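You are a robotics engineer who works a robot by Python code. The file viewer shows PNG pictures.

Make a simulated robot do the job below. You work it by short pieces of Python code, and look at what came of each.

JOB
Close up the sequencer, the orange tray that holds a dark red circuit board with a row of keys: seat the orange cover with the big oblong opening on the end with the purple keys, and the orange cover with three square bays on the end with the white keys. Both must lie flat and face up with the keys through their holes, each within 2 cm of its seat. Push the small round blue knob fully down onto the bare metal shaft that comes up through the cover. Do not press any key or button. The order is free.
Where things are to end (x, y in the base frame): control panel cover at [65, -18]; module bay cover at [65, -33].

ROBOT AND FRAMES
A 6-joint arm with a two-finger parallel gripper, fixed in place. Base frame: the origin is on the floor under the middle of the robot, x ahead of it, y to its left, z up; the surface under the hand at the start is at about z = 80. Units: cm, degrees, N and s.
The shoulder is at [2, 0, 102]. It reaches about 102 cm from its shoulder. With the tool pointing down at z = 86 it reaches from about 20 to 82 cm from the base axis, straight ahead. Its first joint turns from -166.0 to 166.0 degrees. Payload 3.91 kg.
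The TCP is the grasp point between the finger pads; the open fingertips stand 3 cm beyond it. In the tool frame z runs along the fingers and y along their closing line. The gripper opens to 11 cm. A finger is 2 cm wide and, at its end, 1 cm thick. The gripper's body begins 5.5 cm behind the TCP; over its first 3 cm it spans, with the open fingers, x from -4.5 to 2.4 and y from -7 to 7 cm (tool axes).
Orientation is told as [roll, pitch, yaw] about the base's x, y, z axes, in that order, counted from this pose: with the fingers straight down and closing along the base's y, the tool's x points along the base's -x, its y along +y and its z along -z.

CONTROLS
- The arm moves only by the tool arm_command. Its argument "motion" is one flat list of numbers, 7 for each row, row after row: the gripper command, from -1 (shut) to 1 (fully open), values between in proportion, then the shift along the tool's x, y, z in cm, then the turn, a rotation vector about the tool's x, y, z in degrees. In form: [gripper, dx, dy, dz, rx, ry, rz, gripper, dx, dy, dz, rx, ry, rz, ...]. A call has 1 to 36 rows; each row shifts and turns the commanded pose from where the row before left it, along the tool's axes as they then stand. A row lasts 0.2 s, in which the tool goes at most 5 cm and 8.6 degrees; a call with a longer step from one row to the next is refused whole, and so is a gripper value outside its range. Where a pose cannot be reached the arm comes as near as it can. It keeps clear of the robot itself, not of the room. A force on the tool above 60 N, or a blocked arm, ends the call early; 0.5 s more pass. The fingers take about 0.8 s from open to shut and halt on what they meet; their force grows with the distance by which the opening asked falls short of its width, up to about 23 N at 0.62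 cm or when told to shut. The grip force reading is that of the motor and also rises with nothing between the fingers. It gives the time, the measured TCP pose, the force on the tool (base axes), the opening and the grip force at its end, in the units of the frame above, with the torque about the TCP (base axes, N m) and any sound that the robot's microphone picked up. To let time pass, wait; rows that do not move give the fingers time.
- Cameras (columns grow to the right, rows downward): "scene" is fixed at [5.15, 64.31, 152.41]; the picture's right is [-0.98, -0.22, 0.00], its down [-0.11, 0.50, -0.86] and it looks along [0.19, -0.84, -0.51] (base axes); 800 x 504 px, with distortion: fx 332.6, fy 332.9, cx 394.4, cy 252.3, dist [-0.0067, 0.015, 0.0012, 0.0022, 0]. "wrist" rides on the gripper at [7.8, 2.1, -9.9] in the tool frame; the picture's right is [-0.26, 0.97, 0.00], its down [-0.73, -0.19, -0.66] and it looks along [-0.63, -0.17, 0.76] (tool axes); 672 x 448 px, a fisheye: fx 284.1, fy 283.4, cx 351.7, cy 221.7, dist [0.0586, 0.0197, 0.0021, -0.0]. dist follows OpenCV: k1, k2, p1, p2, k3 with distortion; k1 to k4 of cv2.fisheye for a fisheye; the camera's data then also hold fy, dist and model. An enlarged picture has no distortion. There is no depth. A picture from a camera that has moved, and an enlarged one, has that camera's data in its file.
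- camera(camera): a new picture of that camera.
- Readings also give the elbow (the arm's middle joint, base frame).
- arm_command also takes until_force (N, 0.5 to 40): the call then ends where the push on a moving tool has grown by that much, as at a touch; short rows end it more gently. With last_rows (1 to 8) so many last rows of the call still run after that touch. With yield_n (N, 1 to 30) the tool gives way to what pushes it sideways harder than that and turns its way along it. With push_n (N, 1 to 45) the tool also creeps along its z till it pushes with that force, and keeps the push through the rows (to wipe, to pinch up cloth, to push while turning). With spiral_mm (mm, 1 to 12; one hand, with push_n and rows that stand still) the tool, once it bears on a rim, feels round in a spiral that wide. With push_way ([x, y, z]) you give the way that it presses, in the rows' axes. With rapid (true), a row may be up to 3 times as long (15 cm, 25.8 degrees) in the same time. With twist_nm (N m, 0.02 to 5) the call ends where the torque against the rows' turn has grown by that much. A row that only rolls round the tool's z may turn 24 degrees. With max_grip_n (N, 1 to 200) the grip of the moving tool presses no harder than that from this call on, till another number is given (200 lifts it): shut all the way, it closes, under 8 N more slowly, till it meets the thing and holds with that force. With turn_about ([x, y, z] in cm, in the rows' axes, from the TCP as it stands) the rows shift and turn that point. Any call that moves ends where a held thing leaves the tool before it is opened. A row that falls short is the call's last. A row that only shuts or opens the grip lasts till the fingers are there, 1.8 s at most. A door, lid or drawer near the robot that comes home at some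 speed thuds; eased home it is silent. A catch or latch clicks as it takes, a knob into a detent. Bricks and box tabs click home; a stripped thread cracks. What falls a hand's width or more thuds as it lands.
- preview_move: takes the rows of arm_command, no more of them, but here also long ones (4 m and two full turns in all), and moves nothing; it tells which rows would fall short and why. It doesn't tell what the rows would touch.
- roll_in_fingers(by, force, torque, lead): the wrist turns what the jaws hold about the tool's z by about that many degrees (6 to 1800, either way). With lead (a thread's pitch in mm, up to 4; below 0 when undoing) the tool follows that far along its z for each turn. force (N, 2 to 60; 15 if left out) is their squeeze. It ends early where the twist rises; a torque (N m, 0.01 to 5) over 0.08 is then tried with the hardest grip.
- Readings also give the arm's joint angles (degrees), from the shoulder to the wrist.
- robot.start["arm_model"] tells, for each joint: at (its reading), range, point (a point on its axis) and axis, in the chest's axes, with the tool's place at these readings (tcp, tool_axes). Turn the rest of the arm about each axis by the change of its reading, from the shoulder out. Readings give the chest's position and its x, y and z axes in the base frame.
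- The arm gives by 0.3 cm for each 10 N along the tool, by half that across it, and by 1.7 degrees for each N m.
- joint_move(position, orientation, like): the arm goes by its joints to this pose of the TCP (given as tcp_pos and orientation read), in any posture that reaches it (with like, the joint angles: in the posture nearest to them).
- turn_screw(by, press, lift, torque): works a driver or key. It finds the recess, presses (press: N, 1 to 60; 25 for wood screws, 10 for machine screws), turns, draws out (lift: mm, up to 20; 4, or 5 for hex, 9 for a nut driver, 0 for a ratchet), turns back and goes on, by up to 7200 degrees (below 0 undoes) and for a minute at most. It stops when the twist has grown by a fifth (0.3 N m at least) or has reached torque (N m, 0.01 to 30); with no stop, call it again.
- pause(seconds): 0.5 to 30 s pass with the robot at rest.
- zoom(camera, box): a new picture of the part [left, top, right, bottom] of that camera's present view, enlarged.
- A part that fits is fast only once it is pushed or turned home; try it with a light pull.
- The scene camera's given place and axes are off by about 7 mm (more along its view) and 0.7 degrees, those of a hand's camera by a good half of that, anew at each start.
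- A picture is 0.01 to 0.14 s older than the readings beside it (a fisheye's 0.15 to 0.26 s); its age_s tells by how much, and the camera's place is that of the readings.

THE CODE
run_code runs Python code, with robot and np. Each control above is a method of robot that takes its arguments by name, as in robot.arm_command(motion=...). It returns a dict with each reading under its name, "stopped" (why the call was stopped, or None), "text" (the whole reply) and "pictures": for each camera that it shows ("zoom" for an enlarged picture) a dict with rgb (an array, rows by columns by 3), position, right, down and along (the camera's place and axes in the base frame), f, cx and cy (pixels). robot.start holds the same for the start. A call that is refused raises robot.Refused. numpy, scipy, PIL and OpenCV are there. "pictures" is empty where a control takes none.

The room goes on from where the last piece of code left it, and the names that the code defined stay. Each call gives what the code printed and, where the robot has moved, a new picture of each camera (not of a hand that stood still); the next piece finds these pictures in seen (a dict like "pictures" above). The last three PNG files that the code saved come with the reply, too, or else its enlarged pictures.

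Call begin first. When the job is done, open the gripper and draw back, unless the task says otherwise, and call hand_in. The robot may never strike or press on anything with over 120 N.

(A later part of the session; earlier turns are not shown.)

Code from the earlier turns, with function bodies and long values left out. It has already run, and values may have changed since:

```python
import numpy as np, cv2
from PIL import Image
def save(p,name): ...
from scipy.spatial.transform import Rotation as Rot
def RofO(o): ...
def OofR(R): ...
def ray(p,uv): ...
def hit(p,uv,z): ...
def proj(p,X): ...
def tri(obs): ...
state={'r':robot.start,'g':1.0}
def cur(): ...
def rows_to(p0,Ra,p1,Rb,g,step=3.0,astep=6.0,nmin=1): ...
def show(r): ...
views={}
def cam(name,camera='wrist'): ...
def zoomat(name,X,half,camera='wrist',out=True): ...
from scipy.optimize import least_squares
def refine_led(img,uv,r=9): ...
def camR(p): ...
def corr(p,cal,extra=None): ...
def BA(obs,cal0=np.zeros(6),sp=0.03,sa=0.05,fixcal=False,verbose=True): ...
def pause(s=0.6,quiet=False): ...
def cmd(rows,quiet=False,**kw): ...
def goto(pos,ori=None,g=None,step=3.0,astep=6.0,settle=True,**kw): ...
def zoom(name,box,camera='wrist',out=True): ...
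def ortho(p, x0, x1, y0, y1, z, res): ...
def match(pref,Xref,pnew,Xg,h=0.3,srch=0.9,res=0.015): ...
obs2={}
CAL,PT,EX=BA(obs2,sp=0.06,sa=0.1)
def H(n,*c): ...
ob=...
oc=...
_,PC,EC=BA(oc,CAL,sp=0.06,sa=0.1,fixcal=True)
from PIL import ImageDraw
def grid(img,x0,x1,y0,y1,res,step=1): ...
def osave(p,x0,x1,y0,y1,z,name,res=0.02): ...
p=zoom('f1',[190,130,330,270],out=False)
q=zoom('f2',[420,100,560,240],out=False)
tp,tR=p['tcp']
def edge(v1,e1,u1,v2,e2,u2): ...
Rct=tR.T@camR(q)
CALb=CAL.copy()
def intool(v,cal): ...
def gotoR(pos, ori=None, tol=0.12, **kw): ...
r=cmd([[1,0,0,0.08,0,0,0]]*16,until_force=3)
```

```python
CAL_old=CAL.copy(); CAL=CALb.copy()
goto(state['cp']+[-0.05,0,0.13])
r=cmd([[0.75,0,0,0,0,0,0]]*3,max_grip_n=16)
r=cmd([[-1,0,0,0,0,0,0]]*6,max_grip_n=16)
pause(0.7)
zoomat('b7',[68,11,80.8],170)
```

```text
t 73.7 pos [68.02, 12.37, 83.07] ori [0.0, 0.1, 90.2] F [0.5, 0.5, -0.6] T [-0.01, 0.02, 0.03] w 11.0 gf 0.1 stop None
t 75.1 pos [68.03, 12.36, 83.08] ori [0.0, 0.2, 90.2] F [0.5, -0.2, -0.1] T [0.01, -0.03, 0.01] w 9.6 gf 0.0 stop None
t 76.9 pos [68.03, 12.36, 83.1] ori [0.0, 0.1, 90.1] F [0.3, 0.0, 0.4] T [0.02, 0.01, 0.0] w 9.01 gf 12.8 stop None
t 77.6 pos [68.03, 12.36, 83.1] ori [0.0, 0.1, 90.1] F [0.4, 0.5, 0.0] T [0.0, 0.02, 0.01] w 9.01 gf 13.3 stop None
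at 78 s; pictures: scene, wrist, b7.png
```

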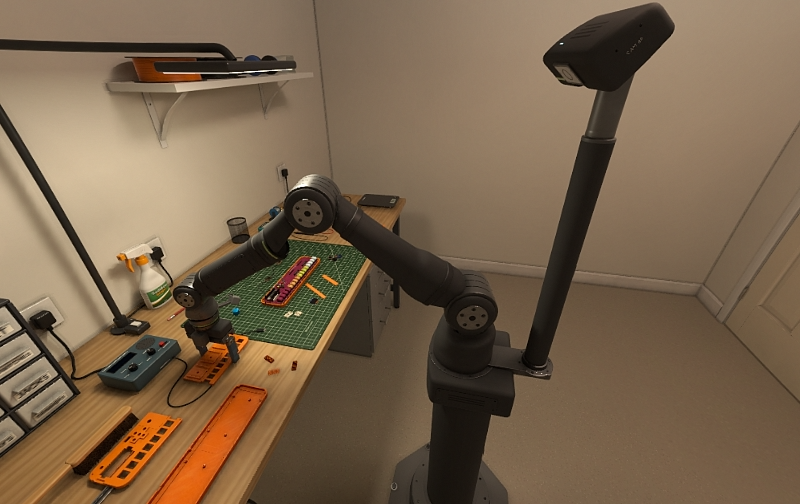

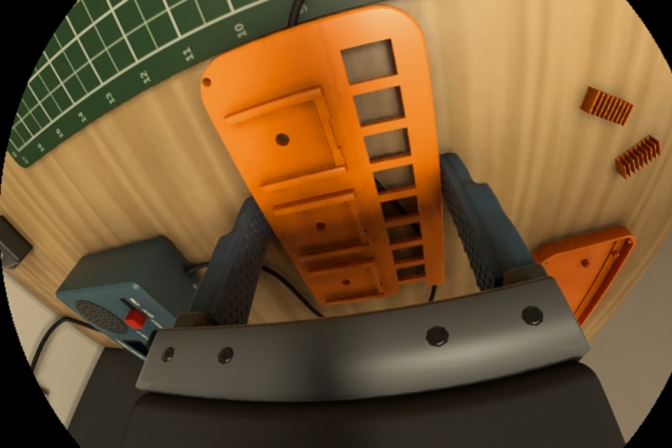

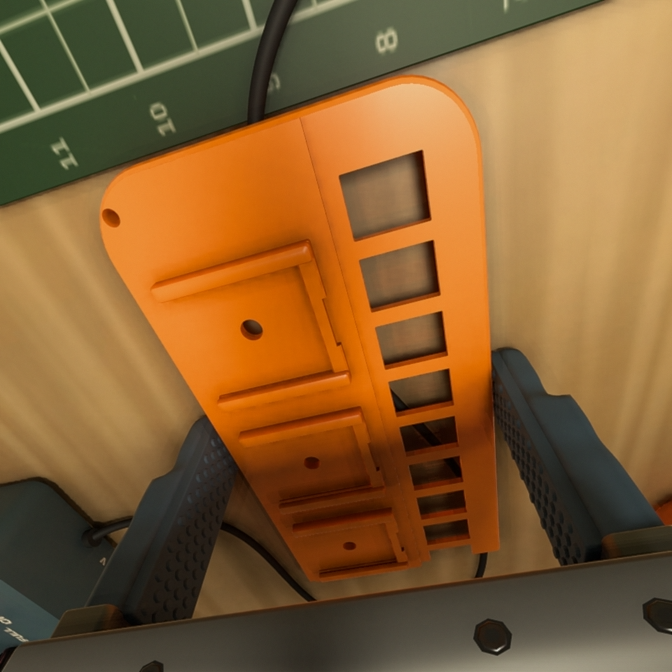

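```python
goto(state['cp']+[0,0,1.5],step=0.3)
goto(state['cp']+[0,0,6],step=1)
zoomat('b8',state['cp']+[0,-1.4,-2.3],170)
zoomat('s1',state['cp']+[0,0,-2.3],60,camera='scene')
```

```text
t 79.6 pos [68.0, 12.36, 84.52] ori [0.0, 0.1, 90.2] F [-0.1, -0.4, -0.1] T [-0.03, 0.0, -0.02] w 9.01 gf 13.4 stop None
t 81.9 pos [67.94, 12.35, 90.65] ori [0.0, 0.1, 90.2] F [-0.6, 1.0, -0.3] T [0.0, -0.01, -0.02] w 9.01 gf 13.6 stop None
at 82 s; pictures: scene, wrist, b8.png, s1.png
```

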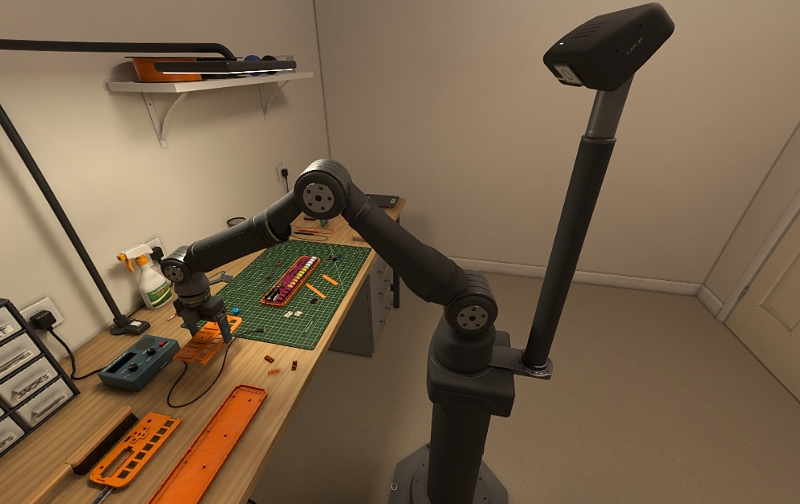

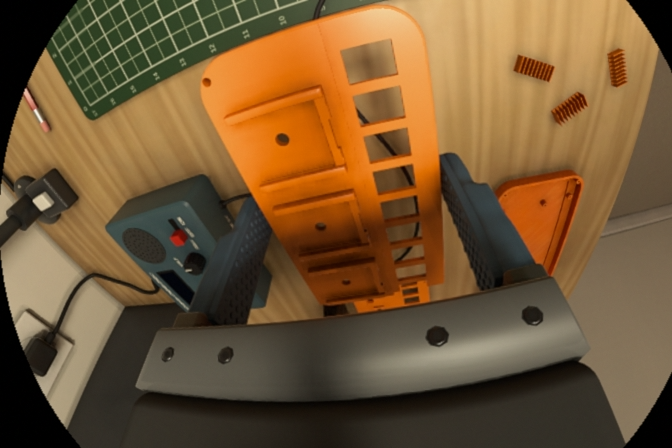

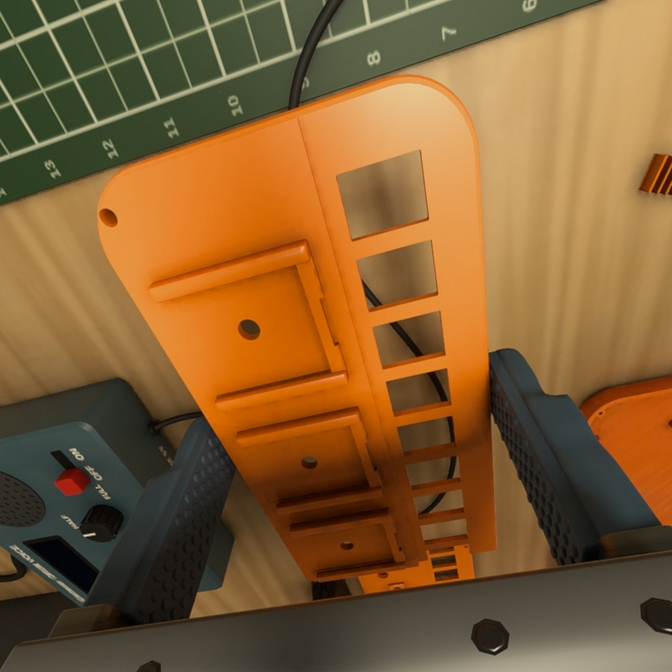

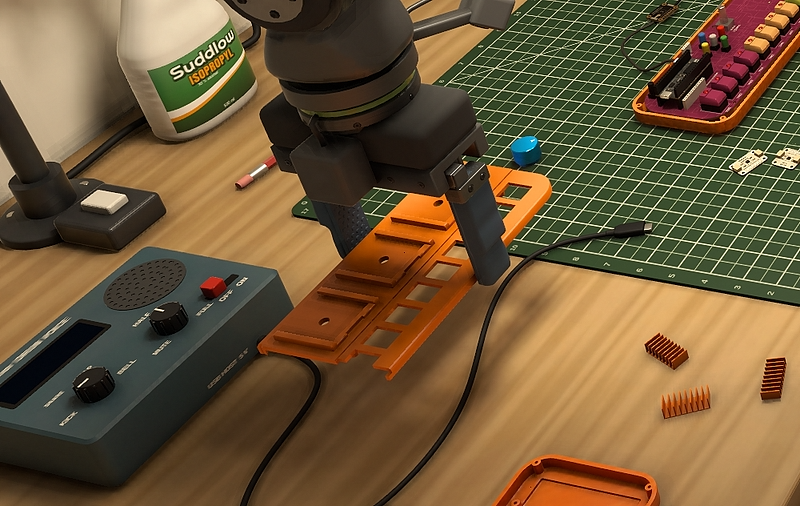

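```python
from scipy.ndimage import map_coordinates, gaussian_filter1d
# tray points with corrected height
_,PT,EX=BA(obs2,CAL,sp=0.06,sa=0.1,fixcal=True,verbose=False)
_,PB,EB=BA(ob,CAL,sp=0.06,sa=0.1,fixcal=True,verbose=False)
_,PC,EC=BA(oc,CAL,sp=0.06,sa=0.1,fixcal=True,verbose=False)
def T6(x): return Rot.from_rotvec(x[3:6],degrees=True).as_matrix(),np.array(x[:3])
def holes(ks,w=1.82,h=1.37):
    # model frame: origin at centre of hole 8 on top face, axes as base when seated
    S=[]
    for k in ks:
        y=-(k-8)*1.8; c=np.array([[-w/2,y+h/2,0],[w/2,y+h/2,0],[w/2,y-h/2,0],[-w/2,y-h/2,0]])
        S+=[(c[i],c[(i+1)%4]) for i in range(4)]
    return S
def edge_meas(img,a,b,sr=4,trim=0.18):
    t=(b-a)/np.linalg.norm(b-a); n=np.array([-t[1],t[0]]); out=[]
    for lo,hi in [(trim,0.5),(0.5,1-trim)]:
        s=np.linspace(lo,hi,12); o=np.arange(-sr-2,sr+2.01,0.25)
        P=a+(b-a)*s[:,None,None]+o[None,:,None]*n
        if P.min()<1 or P[...,0].max()>img.shape[1]-2 or P[...,1].max()>img.shape[0]-2: continue
        pr=np.stack([map_coordinates(img[...,c],[P[...,1],P[...,0]],order=1).mean(0) for c in range(3)],1)
        g=np.linalg.norm(gaussian_filter1d(pr,2.5,axis=0,order=1),axis=1); g[:8]=0; g[-8:]=0
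        i=np.argmax(g*np.exp(-0.5*(o/(sr*0.9))**2)); 
        while 0<i<len(g)-1 and max(g[i-1],g[i+1])>g[i]: i+=1 if g[i+1]>g[i-1] else -1
        if g[i]>0.6 and g[i-1]>0 and g[i+1]>0:
            dd=0.5*(g[i-1]-g[i+1])/(g[i-1]-2*g[i]+g[i+1])
            out.append(a+(b-a)*(lo+hi)/2+(o[i]+0.25*dd)*n)
    return out
def fit_edges(c,R,t,segf,par0=(),srs=(4,2.5,1.5),draw=None,pts=None,prior=None):
    img=c['rgb'].astype(float); x=np.r_[np.zeros(6),par0]
    def W(x,P): 
        dR,dt=T6(x); return (np.array(P)@dR.T+dt)@R.T+t
    for sr in srs:
        S=segf(*x[6:]); U=proj(c,W(x,np.array(S).reshape(-1,3))).reshape(-1,2,2)
        M=[(i,m) for i,(a,b) in enumerate(U) for m in edge_meas(img,a,b,sr)]
        I=np.array([i for i,m in M]); Mm=np.array([m for i,m in M])
        def f(x):
            U=proj(c,W(x,np.array(segf(*x[6:])).reshape(-1,3))).reshape(-1,2,2)[I]
            d=U[:,1]-U[:,0]; d/=np.linalg.norm(d,axis=1,keepdims=True); e=Mm-U[:,0]
            r=d[:,0]*e[:,1]-d[:,1]*e[:,0]
            if pts: r=np.r_[r,(proj(c,W(x,[p[0] for p in pts]))-np.array([p[1] for p in pts])).ravel()]
            if prior is not None: r=np.r_[r,x[:6]*prior]
            return r
        s=least_squares(f,x,loss='cauchy',f_scale=0.5); x=s.x
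    print('edges',len(M),'median res',round(np.median(np.abs(s.fun)),2),'par',np.round(x[6:],3))
    dR,dt=T6(x); Rn,tn=R@dR,R@dt+t
    if draw: drawsegs(c,[(Rn,tn,segf(*x[6:]),(0,255,255))],draw)
    return Rn,tn,x[6:]
def drawsegs(c,L,name,k=2):
    im=Image.fromarray(c['rgb']).resize((c['rgb'].shape[1]*k,c['rgb'].shape[0]*k),Image.BICUBIC); d=ImageDraw.Draw(im)
    for R,t,S,col in L:
        U=(proj(c,np.array(S).reshape(-1,3)@R.T+t).reshape(-1,2,2)+0.5)*k-0.5
        for a,b in U: d.line([tuple(a),tuple(b)],fill=col)
    im.save(name)
def pnp(c,R,t,P,U,prior=None):
    P=np.array(P,float);U=np.array(U,float)
    def f(x):
        dR,dt=T6(x); r=(proj(c,(P@dR.T+dt)@R.T+t)-U).ravel()
        return r if prior is None else np.r_[r,x*prior]
    s=least_squares(f,np.zeros(6),loss='soft_l1'); dR,dt=T6(s.x); print('pnp rms',round(np.sqrt((s.fun**2).mean()),2))
    return R@dR,R@dt+t
def hc(k,w=1.82,h=1.37):
    y=-(k-8)*1.8; return [[-w/2,y+h/2,0],[w/2,y+h/2,0],[w/2,y-h/2,0],[-w/2,y-h/2,0]]
def rv(R): return Rot.from_matrix(R).as_rotvec(degrees=True)
# b7: cover gripped, still on the bench
c=corr(views['b7'],CAL)
R,t=pnp(c,np.eye(3),np.array([65.7,20.5,80.65]),hc(16)+hc(15)+hc(9),[(431,220),(354,240),(339,174),(423,150),(440,294),(370,312),(360,259),(433,240),(467,537),(430,544),(426,528),(466,520)])
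print(rv(R),t)
R,t,par=fit_edges(c,R,t,lambda w,h:holes(range(9,17),w,h),(1.82,1.37),draw='a.png'); print(rv(R),t)
for k in ['E','H1','H2','H3']: print(k,PB[k],R.T@(PB[k]-t))
for k,v in PT.items(): print(k,v,end='; ')
```

```text
pnp rms 1.4
[-1.53  0.05 -0.25] [65.68 20.68 80.74]
edges 64 median res 0.13 par [1.83 1.38]
[-1.6   0.03 -0.07] [65.66 20.68 80.73]
E [71.83  4.87 80.95] [  6.2  -15.8   -0.22]
H1 [69.9  18.46 80.82] [ 4.25 -2.22  0.02]
H2 [69.9  13.33 80.87] [ 4.26 -7.35 -0.07]
H3 [69.87  8.17 80.9 ] [  4.23 -12.5   -0.18]
A [ 61.7  -11.47  81.58]; B [ 61.31 -24.88  81.63]; C [ 69.62 -24.91  81.66]; D [ 61.63 -40.75  81.74]; E [ 69.15 -40.83  81.72]; L1 [ 63.59 -12.65  82.94]; L10 [ 63.57 -28.89  82.97]; L11 [ 63.56 -30.69  82.97]; L12 [ 63.55 -32.47  82.98]; L13 [ 63.55 -34.25  83.  ]; L14 [ 63.55 -36.05  83.  ]; L15 [ 63.55 -37.84  83.02]; L16 [ 63.53 -39.63  83.03]; L2 [ 63.6  -14.48  82.93]; L3 [ 63.59 -16.28  82.94]; L4 [ 63.58 -18.08  82.97]; L5 [ 63.58 -19.9   82.96]; L6 [ 63.58 -21.69  82.98]; L7 [ 63.57 -23.49  82.97]; L8 [ 63.57 -25.3   82.98]; L9 [ 63.57 -27.08  82.95]; S1 [ 59.67 -25.9   80.43]; S2 [ 60.17 -25.09  80.3 ]; blu [ 68.13 -19.91  82.87]; grn [ 66.05 -19.9   82.81]; gry [ 67.09 -19.9   82.86]; red [ 67.08 -21.18  82.86]; yel [ 67.11 -18.63  82.82];
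at 82 s; pictures: a.png
```

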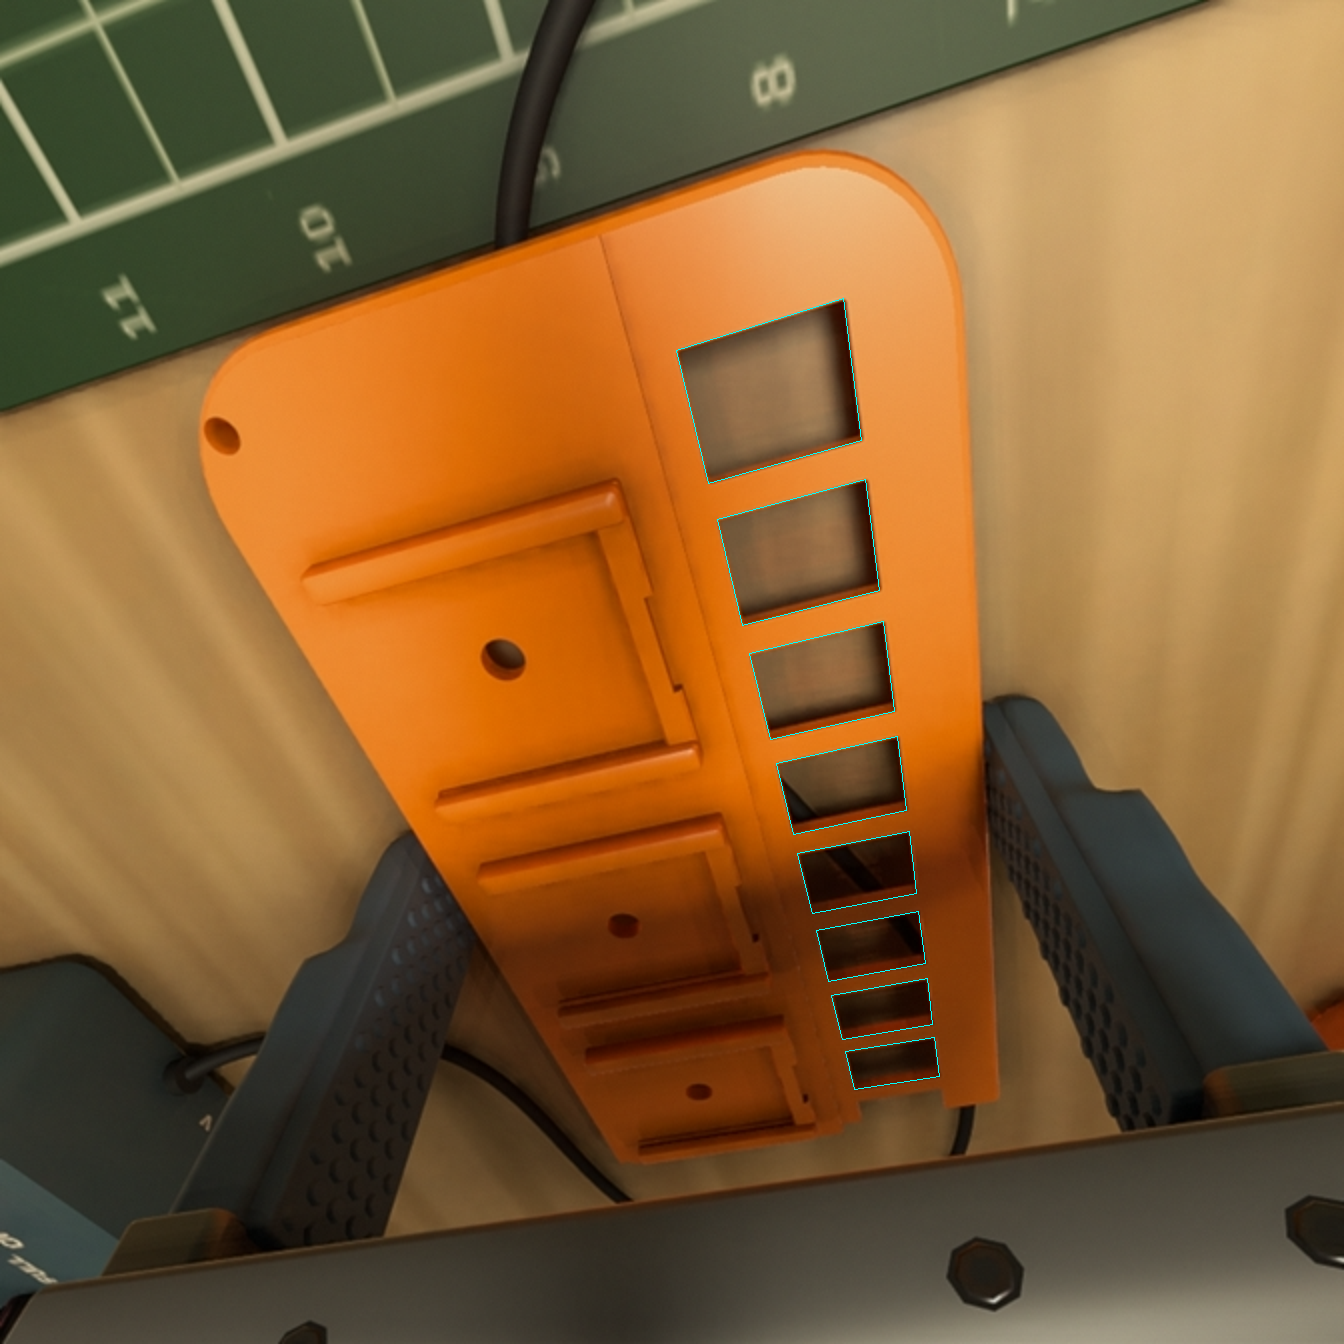

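```python
Rb0,tb0=R,t
for v in ['b1','b2','b3','b4','b5','b6','b7']:
    c=corr(views[v],CAL)
    if v in ob:
        P=[];U=[]
        for k in (9,16):
            for s_,p_ in zip('abcd',hc(k)):
                if 'k%d%s'%(k,s_) in ob[v]: P.append(p_);U.append(ob[v]['k%d%s'%(k,s_)])
        R,t=pnp(c,Rb0,tb0,P,U)
    elif v=='b5': R,t=pnp(c,Rb0,tb0,hc(16)+hc(9),[(426,203),(353,223),(337,156),(417,132),(471,552),(427,560),(422,541),(468,533)])
    elif v=='b6': R,t=pnp(c,Rb0,tb0,hc(16)+hc(9),[(430,213),(354,234),(339,168),(422,144),(467,537),(428,545),(424,528),(466,520)])
    else: R,t=Rb0,tb0
    R,t,par=fit_edges(c,R,t,lambda w,h:holes(range(9,17),w,h),(1.83,1.38)); print(v,rv(R),'mid',t+R@[0,-8.1,0])
osave(corr(views['u3'],CAL,EX['u3']),60,66,-42,-32,82.85,'a.png',res=0.01)
osave(corr(views['u7'],CAL,EX['u7']),60,66,-32,-22,82.85,'b.png',res=0.01)
osave(corr(views['u4'],CAL,EX['u4']),60,66,-37,-27,82.85,'c.png',res=0.01)
```

```text
pnp rms 1.03
edges 62 median res 0.07 par [1.84 1.37]
b1 [-0.4   0.18 -0.19] mid [65.7  12.49 80.81]
pnp rms 0.32
edges 64 median res 0.04 par [1.85 1.38]
b2 [-0.16  0.04 -0.24] mid [65.66 12.36 80.94]
pnp rms 0.53
edges 64 median res 0.03 par [1.84 1.37]
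b3 [-0.14  0.05 -0.29] mid [65.69 12.54 80.77]
pnp rms 0.73
edges 64 median res 0.08 par [1.84 1.38]
b4 [-0.37  0.07 -0.14] mid [65.73 12.38 80.8 ]
pnp rms 1.16
edges 64 median res 0.08 par [1.84 1.38]
b5 [-0.35  0.05 -0.31] mid [65.64 12.48 80.93]
pnp rms 1.23
edges 64 median res 0.12 par [1.83 1.38]
b6 [-0.32 -0.02 -0.26] mid [65.63 12.49 80.89]
edges 64 median res 0.13 par [1.83 1.38]
b7 [-1.6   0.03 -0.07] mid [65.65 12.58 80.96]
at 82 s; pictures: a.png, b.png, c.png
```

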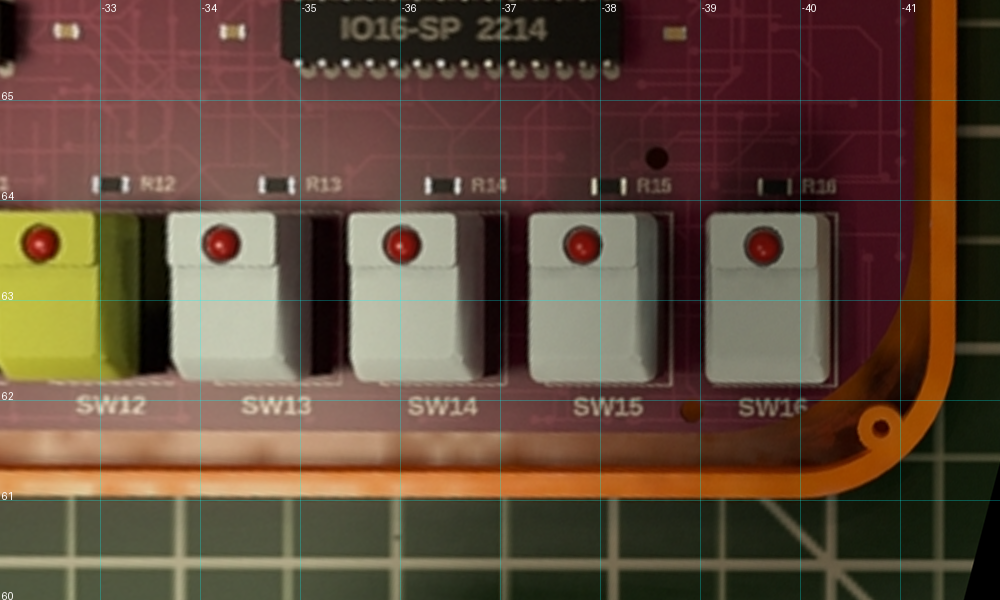

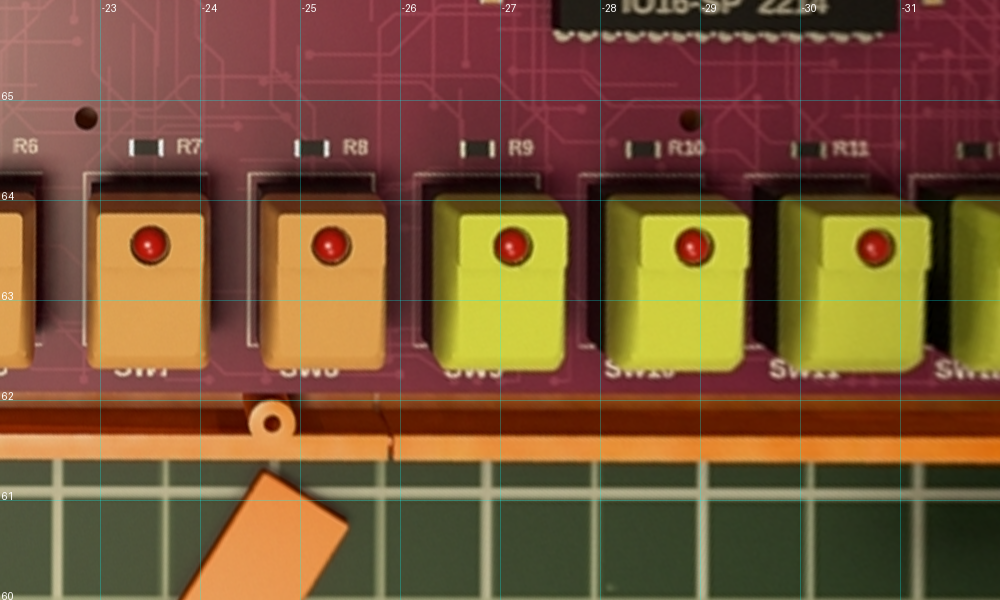

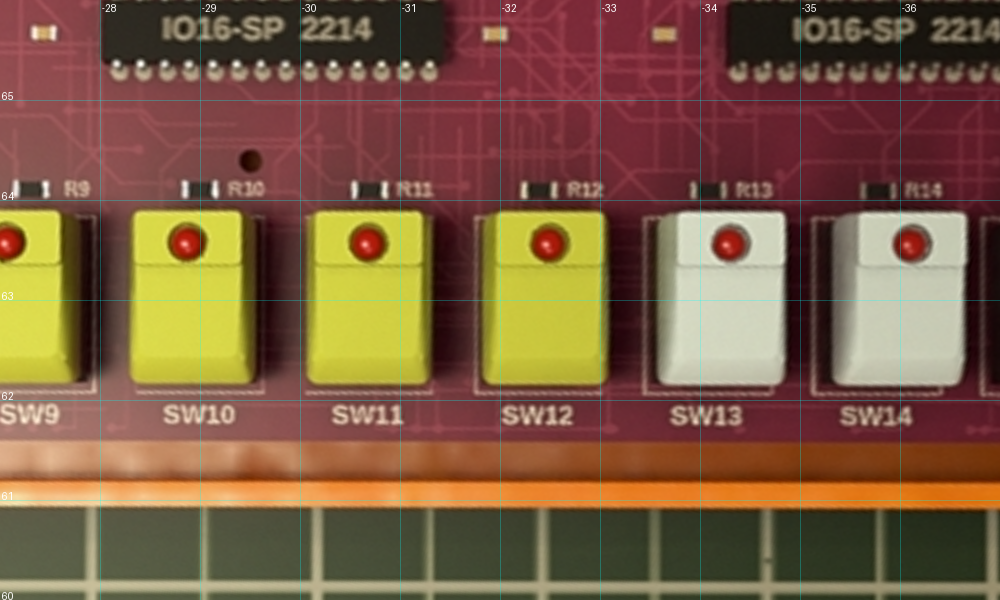

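```python
c=corr(views['u3'],CAL,EX['u3'])
O=ortho(c,52,60,-42,-31,80.33,0.01).astype(float).mean(2)
from scipy.signal import find_peaks
px,_=find_peaks(gaussian_filter1d(np.median(O,1),3),prominence=15); py,_=find_peaks(gaussian_filter1d(np.median(O,0),3),prominence=15)
print(60-px*0.01,-31-py*0.01)
def ridge(c,A,B,sr=0.25):
    # centre of a bright grid line between world points A,B (arrays n x 3) -> pixel, ok
    t=(B-A)/np.linalg.norm(B-A,axis=1,keepdims=True); n=np.stack([-t[:,1],t[:,0],0*t[:,0]],1)
    s=np.linspace(0.25,0.75,9); o=np.linspace(-0.42,0.42,85)
    P=A[:,None,None]+(B-A)[:,None,None]*s[None,:,None,None]+n[:,None,None]*o[None,None,:,None]
    Xc=P-c['position']; zc=Xc@c['along']
    if 'dist' in c: uv=proj(c,P.reshape(-1,3)).reshape(P.shape[:3]+(2,))
    else: uv=np.stack([c['f']*(Xc@c['right'])/zc+c['cx'],c['f']*(Xc@c['down'])/zc+c['cy']],-1)
    Hh,Ww=c['rgb'].shape[:2]
    ok=(uv.min((1,2,3))>1)&(uv[...,0].max((1,2))<Ww-2)&(uv[...,1].max((1,2))<Hh-2)&(zc.min((1,2))>1)
    img=c['rgb'].astype(float); out=[]
    for i in np.nonzero(ok)[0]:
        if np.linalg.norm(uv[i,4,0]-uv[i,4,-1])<7: continue
        V=np.stack([map_coordinates(img[...,k],[uv[i,...,1],uv[i,...,0]],order=1) for k in range(3)],-1)
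        if not((V[...,1]>V[...,0]*0.93)&(V[...,1]>V[...,2]*1.03)).all(): continue
        pr=V.mean((0,2)); ps=gaussian_filter1d(pr,2); j=np.argmax(np.where(abs(o)<sr,ps,0)); base=np.median(pr)
        if ps[j]-base<12 or V[:,j].mean(1).min()<base+0.4*(ps[j]-base): continue
        w=np.clip(pr-base-0.3*(ps[j]-base),0,None); 
        if w[abs(o-o[j])>0.16].sum()>0.03*w.sum(): continue
        oo=(w*o).sum()/w.sum(); out.append((i,(A[i]+B[i])/2+n[i]*oo))
    return out
GR=dict(x0=60-px[0]*0.01,y0=-31-py[0]*0.01,z=80.33,s=1.27,a=0.0)
def gridsegs():
    I,J=np.meshgrid(np.arange(-10,19),np.arange(-16,27)); I=I.ravel();J=J.ravel()
    A=np.r_[np.c_[I,J],np.c_[I,J]]; B=np.r_[np.c_[I+1,J],np.c_[I,J+1]]
    Rz=Rot.from_euler('z',GR['a'],degrees=True).as_matrix()
    f=lambda Q:np.c_[Q*GR['s'],np.zeros(len(Q))]@Rz.T+[GR['x0'],GR['y0'],GR['z']]
    return f(A),f(B)
def gridpose(c,verbose=True,srs=(0.3,0.15),prior=0.5):
    A,B=gridsegs(); x=np.zeros(6); Z=np.zeros(6)
    for sr in srs:
        cc=corr(c,Z,x); M=ridge(cc,A,B,sr); I=np.array([i for i,m in M]); U=proj(cc,[m for i,m in M])
        def f(x):
            cc=corr(c,Z,x); a=proj(cc,A[I]); d=proj(cc,B[I])-a; d/=np.linalg.norm(d,axis=1,keepdims=True); e=U-a
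            return np.r_[d[:,0]*e[:,1]-d[:,1]*e[:,0],x*prior]
        s=least_squares(f,x,loss='cauchy',f_scale=0.3); x=s.x
    if verbose: print('grid n',len(I),'med res',round(np.median(abs(s.fun)),2),'corr',x)
    return corr(c,Z,x)
GV={}
for v in obs2: print(v,end=' '); GV[v]=gridpose(corr(views[v],CAL,EX[v]))
```

```text
[58.69 57.46 56.19 54.95] [-31.39 -32.64 -33.89 -35.15 -36.41 -37.67 -38.93 -40.19]
t7b grid n 519 med res 0.08 corr [ 0.01 -0.01  0.13  0.03  0.02  0.15]
u1 grid n 204 med res 0.07 corr [ 0.03 -0.04  0.15  0.09  0.06  0.16]
u2 grid n 386 med res 0.09 corr [ 0.05 -0.05  0.14  0.08  0.07  0.14]
u3 grid n 210 med res 0.09 corr [ 0.07 -0.09  0.21 -0.    0.04  0.2 ]
u4 grid n 186 med res 0.11 corr [-0.   -0.09  0.17  0.16 -0.08  0.13]
u5 grid n 194 med res 0.1 corr [-0.01 -0.06  0.09  0.19 -0.07  0.1 ]
u6 grid n 491 med res 0.06 corr [ 0.    0.02  0.16 -0.05 -0.07  0.33]
u7 grid n 178 med res 0.1 corr [0.02 0.01 0.16 0.03 0.04 0.21]
u8 grid n 385 med res 0.08 corr [ 0.01  0.01  0.18  0.05 -0.03  0.11]
u9 grid n 198 med res 0.12 corr [-0.05  0.03  0.09 -0.07 -0.08  0.18]
at 82 s; pictures: none, as the robot has not moved
```

```python
GR['z']=80.18; GR['a']=-0.17
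for v in obs2: print(v,end=' '); GV[v]=gridpose(corr(views[v],CAL,EX[v]))
def rtri(L):
    X,_=tri(L); s=least_squares(lambda X:np.concatenate([proj(c,X)[0]-u for c,u in L]),X,loss='cauchy',f_scale=0.5); return s.x,np.median(abs(s.fun))
PG={}
for k in sorted(PT,key=lambda k:(k[0]!='L',int(k[1:]) if k[0]=='L' else 0)):
    L=[(GV[v],obs2[v][k]) for v in obs2 if k in obs2[v]]
    PG[k],e=rtri(L); print(k,np.round(PG[k],3),len(L),round(e,2))
def heldfit(v,Rh,th,segf,par=(),draw=None,pts=None):
    c=intool(views[v],CAL); return fit_edges(c,Rh,th,segf,par,draw=draw,pts=pts)[:2]
tp,tR=views['b7']['tcp']; Rh,th=tR.T@Rb0,tR.T@(tb0-tp)
SB=lambda:holes(range(9,17),1.84,1.38)
for v in ['b7','b8']:
    Rh,th=heldfit(v,Rh,th,SB); print(rv(RofO([0,0,90])@Rh),th)
```

```text
t7b grid n 519 med res 0.08 corr [ 0.04 -0.02 -0.02  0.03  0.02 -0.02]
u1 grid n 204 med res 0.07 corr [ 0.04 -0.06 -0.    0.09  0.06 -0.01]
u2 grid n 386 med res 0.09 corr [ 0.05 -0.06 -0.01  0.08  0.07 -0.03]
u3 grid n 210 med res 0.09 corr [ 0.04 -0.11  0.06 -0.    0.04  0.03]
u4 grid n 186 med res 0.11 corr [-0.   -0.1   0.02  0.16 -0.09 -0.04]
u5 grid n 195 med res 0.11 corr [ 0.03 -0.07 -0.06  0.19 -0.08 -0.07]
u6 grid n 491 med res 0.06 corr [ 0.01 -0.01  0.01 -0.05 -0.07  0.16]
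u7 grid n 178 med res 0.1 corr [ 0.05 -0.02  0.01  0.03  0.04  0.04]
u8 grid n 385 med res 0.08 corr [ 0.06 -0.02  0.03  0.05 -0.03 -0.06]
u9 grid n 198 med res 0.12 corr [ 0.01 -0.   -0.06 -0.07 -0.08  0.01]
L1 [ 63.64 -12.66  82.94] 5 0.2
L2 [ 63.66 -14.48  82.91] 6 0.23
L3 [ 63.63 -16.28  82.91] 6 0.15
L4 [ 63.62 -18.09  82.93] 6 0.22
L5 [ 63.62 -19.9   82.92] 6 0.2
L6 [ 63.61 -21.7   82.94] 7 0.09
L7 [ 63.61 -23.5   82.93] 8 0.21
L8 [ 63.6  -25.31  82.93] 8 0.21
L9 [ 63.6  -27.11  82.91] 7 0.11
L10 [ 63.6  -28.92  82.93] 6 0.18
L11 [ 63.59 -30.72  82.93] 6 0.13
L12 [ 63.58 -32.52  82.93] 6 0.16
L13 [ 63.58 -34.31  82.94] 5 0.06
L14 [ 63.58 -36.12  82.94] 5 0.08
L15 [ 63.58 -37.92  82.94] 4 0.06
L16 [ 63.57 -39.73  82.93] 3 0.15
A [ 61.74 -11.47  81.58] 5 0.23
B [ 61.33 -24.9   81.58] 8 0.24
C [ 69.67 -24.93  81.61] 7 0.31
D [ 61.65 -40.85  81.61] 3 0.1
E [ 69.23 -40.93  81.62] 4 0.17
S1 [ 59.67 -25.92  80.37] 8 0.51
S2 [ 60.17 -25.02  80.04] 8 1.71
blu [ 68.15 -19.92  82.86] 6 0.6
grn [ 66.09 -19.91  82.77] 4 0.11
gry [ 67.13 -19.91  82.83] 6 0.17
red [ 67.13 -21.19  82.81] 6 0.32
yel [ 67.16 -18.64  82.78] 6 0.34
edges 64 median res 0.08 par []
[-1.4  -0.13 -0.18] [-8.34  2.36  2.35]
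edges 25 median res 0.15 par []
[-4.74 -0.12 -0.65] [-7.79  2.34  2.  ]
at 82 s; pictures: none, as the robot has not moved
```

```python
tp,tR=views['b7']['tcp']; Rh,th=tR.T@Rb0,tR.T@(tb0-tp)
Rh,th=heldfit('b7',Rh,th,SB)
for v in ['b5','b6','b7','b8','f1']:
    c=intool(views[v],CAL); print(v,c['position'],c['along'],c['right'],c['f'],c['cx'],c['cy'])
drawsegs(intool(views['b8'],CAL),[(Rh,th,SB(),(0,255,255))],'a.png')
```

```text
edges 64 median res 0.08 par []
b5 [ 8.    2.3  -9.05] [-0.63 -0.16  0.76] [-0.25  0.97 -0.  ] 485.8 351.0 511.7
b6 [ 8.01  2.28 -8.97] [-0.63 -0.16  0.76] [-0.25  0.97 -0.  ] 417.2 354.8 455.1
b7 [ 7.94  2.2  -8.88] [-0.63 -0.16  0.76] [-0.25  0.97 -0.  ] 417.1 357.3 455.3
b8 [ 7.74  1.96 -8.8 ] [-0.63 -0.16  0.76] [-0.25  0.97 -0.  ] 417.2 354.8 455.1
f1 [ 8.12  2.2  -8.86] [-0.63 -0.16  0.76] [-0.25  0.97 -0.  ] 1184.3 762.4 440.8
at 82 s; pictures: a.png
```

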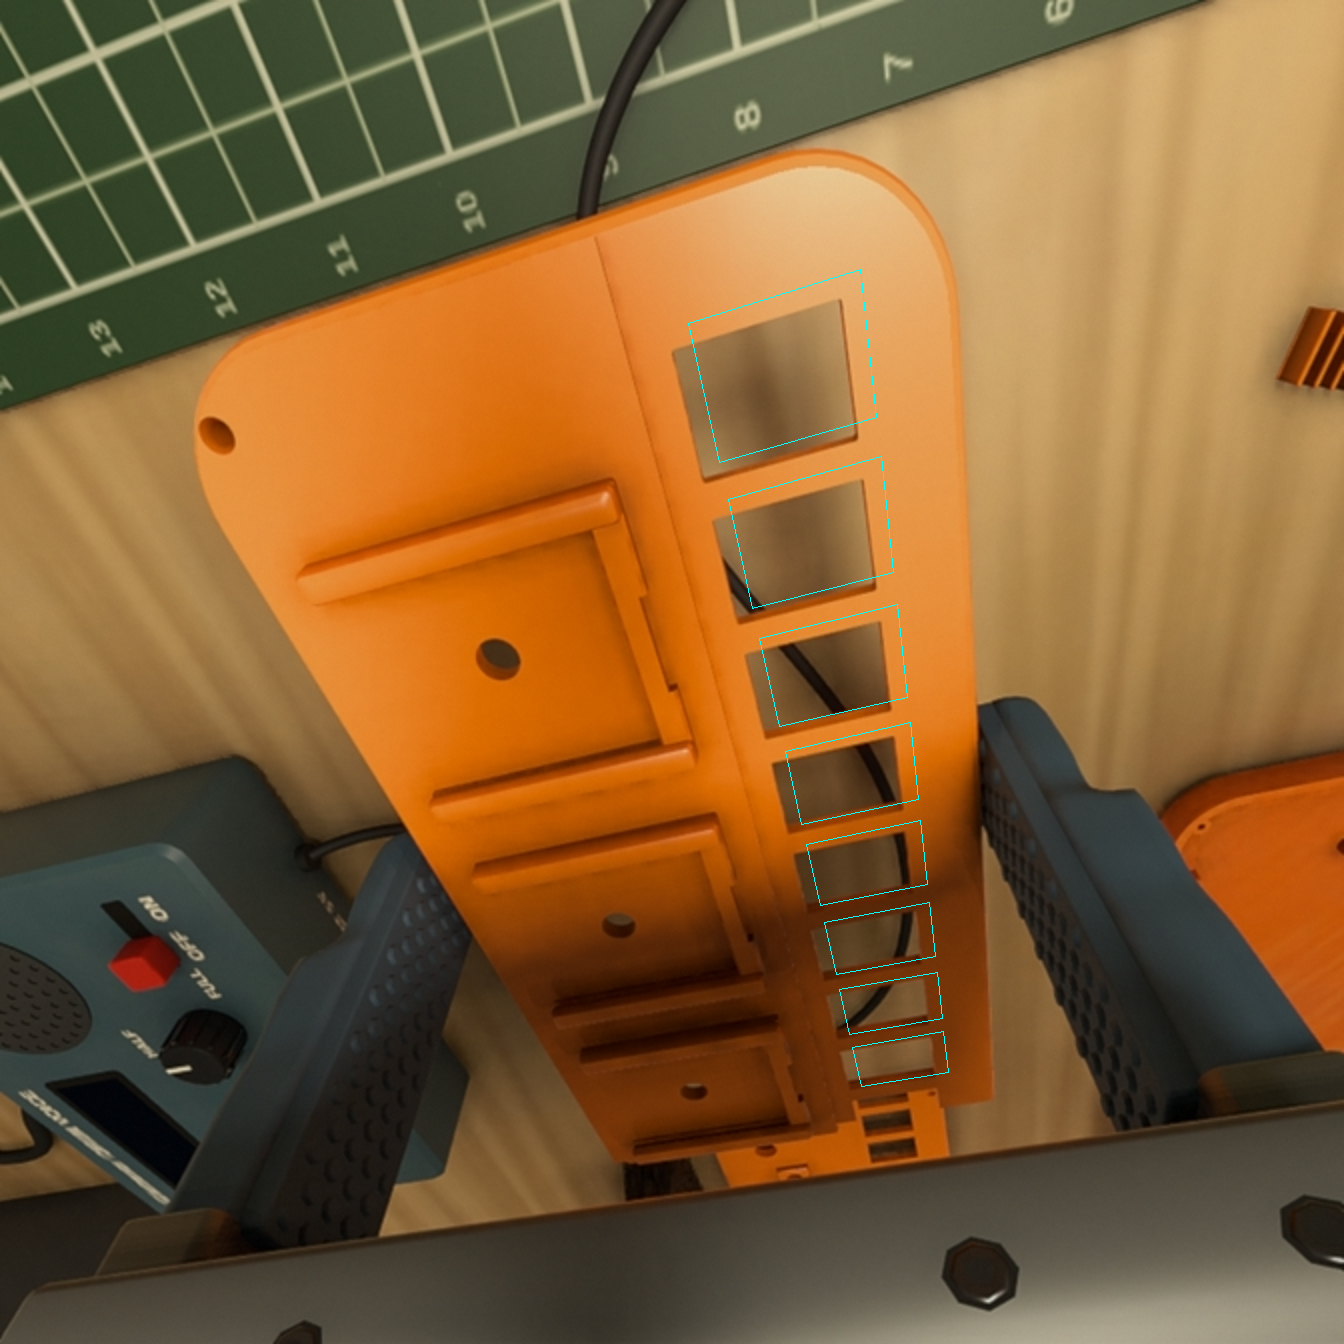

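```python
PITCH=1.804
def holes(ks,w=1.845,h=1.383):
    S=[]
    for k in ks:
        y=-(k-8)*PITCH; c=np.array([[-w/2,y+h/2,0],[w/2,y+h/2,0],[w/2,y-h/2,0],[-w/2,y-h/2,0]])
        S+=[(c[i],c[(i+1)%4]) for i in range(4)]
    return S
SB=lambda:holes(range(9,17))
def toW(c,H_): Rc=camR(c); return Rc@H_[0],Rc@H_[1]+c['position']
def toC(c,R,t): Rc=camR(c); return Rc.T@R,Rc.T@(t-c['position'])
c=corr(views['b7'],CAL); R,t,_=fit_edges(c,Rb0,tb0,SB); HB=toC(c,R,t)
c=corr(views['b8'],CAL); R,t,_=fit_edges(c,*toW(c,HB),SB); HB=toC(c,R,t); print(rv(R),t)
RT=Rot.from_euler('z',-0.165,degrees=True).as_matrix(); tT=np.array([63.605-0.525,-25.305,82.45])
def plan(R,t,dz,Rt=None,tt=None):
    # rigid motion that takes the cover (R,t) to the seat + dz, applied to the commanded pose
    Rt=RT if Rt is None else Rt; tt=tT if tt is None else tt
    D=Rt@R.T; return D@(state['cp']-t)+tt+[0,0,dz],D@state['cR']
pp,RR=plan(R,t,3.0); print(pp,OofR(RR))
goto([pp[0],pp[1],91],RR,step=2.5)
goto(pp,RR,step=1.0)
zoomat('h1',state['cp']+[0,-1.4,-2.3],170)
def measure(v,H_,S,mid,draw=None):
    c=gridpose(corr(views[v],CAL),srs=(0.4,0.2,0.12),prior=np.array([1,1,1,1,1,1.]))
    R,t,_=fit_edges(c,*toW(c,H_),S,srs=(2.5,1.5))
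    H2=toC(c,R,t); print('slip',rv(H_[0].T@H2[0]),(H2[1]+H2[0]@mid)-(H_[1]+H_[0]@mid))
    print('ERR rot',rv(R@RT.T),'mid',np.round(t+R@mid-tT-RT@mid,3))
    return c,R,t,H2
midB=np.array([0,-8.1,0])
c,R,t,_=measure('h1',HB,SB,midB)
```

```text
edges 64 median res 0.09 par []
edges 64 median res 0.17 par []
[-1.73  0.17 -0.16] [65.83 20.89 88.16]
[ 65.32 -33.83  87.67] [-0.17 -1.63 90.2 ]
t 86.9 pos [65.04, -33.87, 90.82] ori [-0.4, -1.5, 89.9] F [-0.8, -0.9, -0.7] T [-0.01, 0.01, 0.01] w 9.01 gf 13.7 stop None
t 88.8 pos [65.02, -33.72, 87.57] ori [-0.4, -1.5, 89.9] F [-0.4, 0.8, -1.1] T [-0.02, 0.01, -0.01] w 9.01 gf 13.2 stop None
grid n 261 med res 0.08 corr [ 0.07 -0.22  0.09  0.02  0.07 -0.01]
edges 62 median res 0.13 par []
slip [ 0.25 -0.22  0.09] [ 0.   -0.01  0.03]
ERR rot [ 0.07 -0.25 -0.11] mid [-0.31 -0.03  3.  ]
at 89 s; pictures: scene, wrist, h1.png
```

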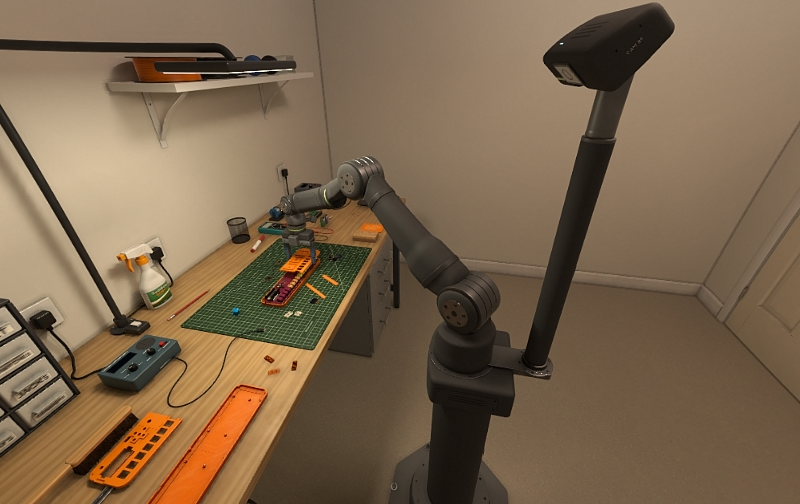

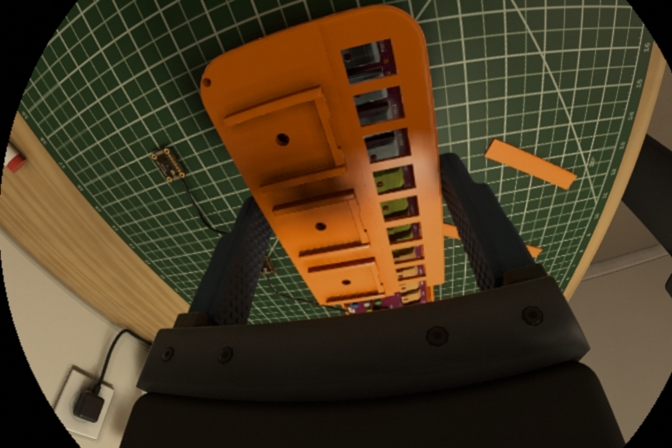

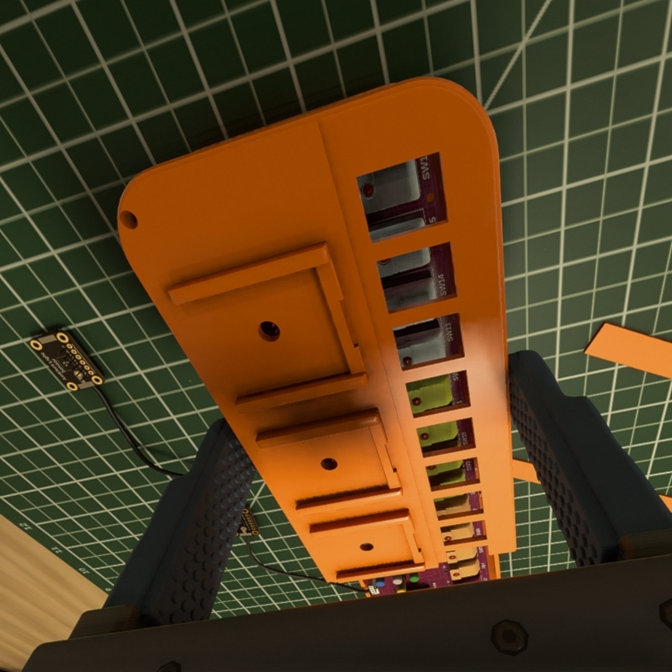

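```python
HB=_
def step(dz,H_,S,mid,R,t,name,rot=True,st=0.4,gain=1.0):
    if rot: pp,RR=plan(R,t,dz)
    else:
        e=t+R@mid-tT-RT@mid-[0,0,dz]; e[:2]*=gain; pp,RR=state['cp']-e,state['cR']
    goto(pp,RR,step=st)
    zoom(name,[170,0,510,340])
    return measure(name,H_,S,mid)
c,R,t,HB=step(1.3,HB,SB,midB,R,t,'h2')
def ledcheck(c,ks,name):
    S=[]
    for k in ks:
        X=PG['L%d'%k]; a=np.linspace(0,2*np.pi,13); P=X+0.19*np.c_[np.cos(a),np.sin(a),0*a]; S+=list(zip(P[:-1],P[1:]))
    drawsegs(c,[(np.eye(3),np.zeros(3),S,(0,255,255))],name)
ledcheck(c,range(7,17),'a.png')
```

```text
t 90.9 pos [65.57, -33.78, 85.96] ori [0.1, -1.5, 90.0] F [-0.3, -0.3, -0.1] T [0.03, 0.0, 0.0] w 9.01 gf 13.0 stop None
grid n 212 med res 0.07 corr [ 0.13  0.06  0.04 -0.03 -0.02  0.02]
edges 64 median res 0.11 par []
slip [ 0.05  0.   -0.06] [-0.   -0.    0.01]
ERR rot [ 0.34  0.11 -0.17] mid [ 0.04 -0.05  1.3 ]
at 91 s; pictures: scene, wrist, h2.png, a.png
```

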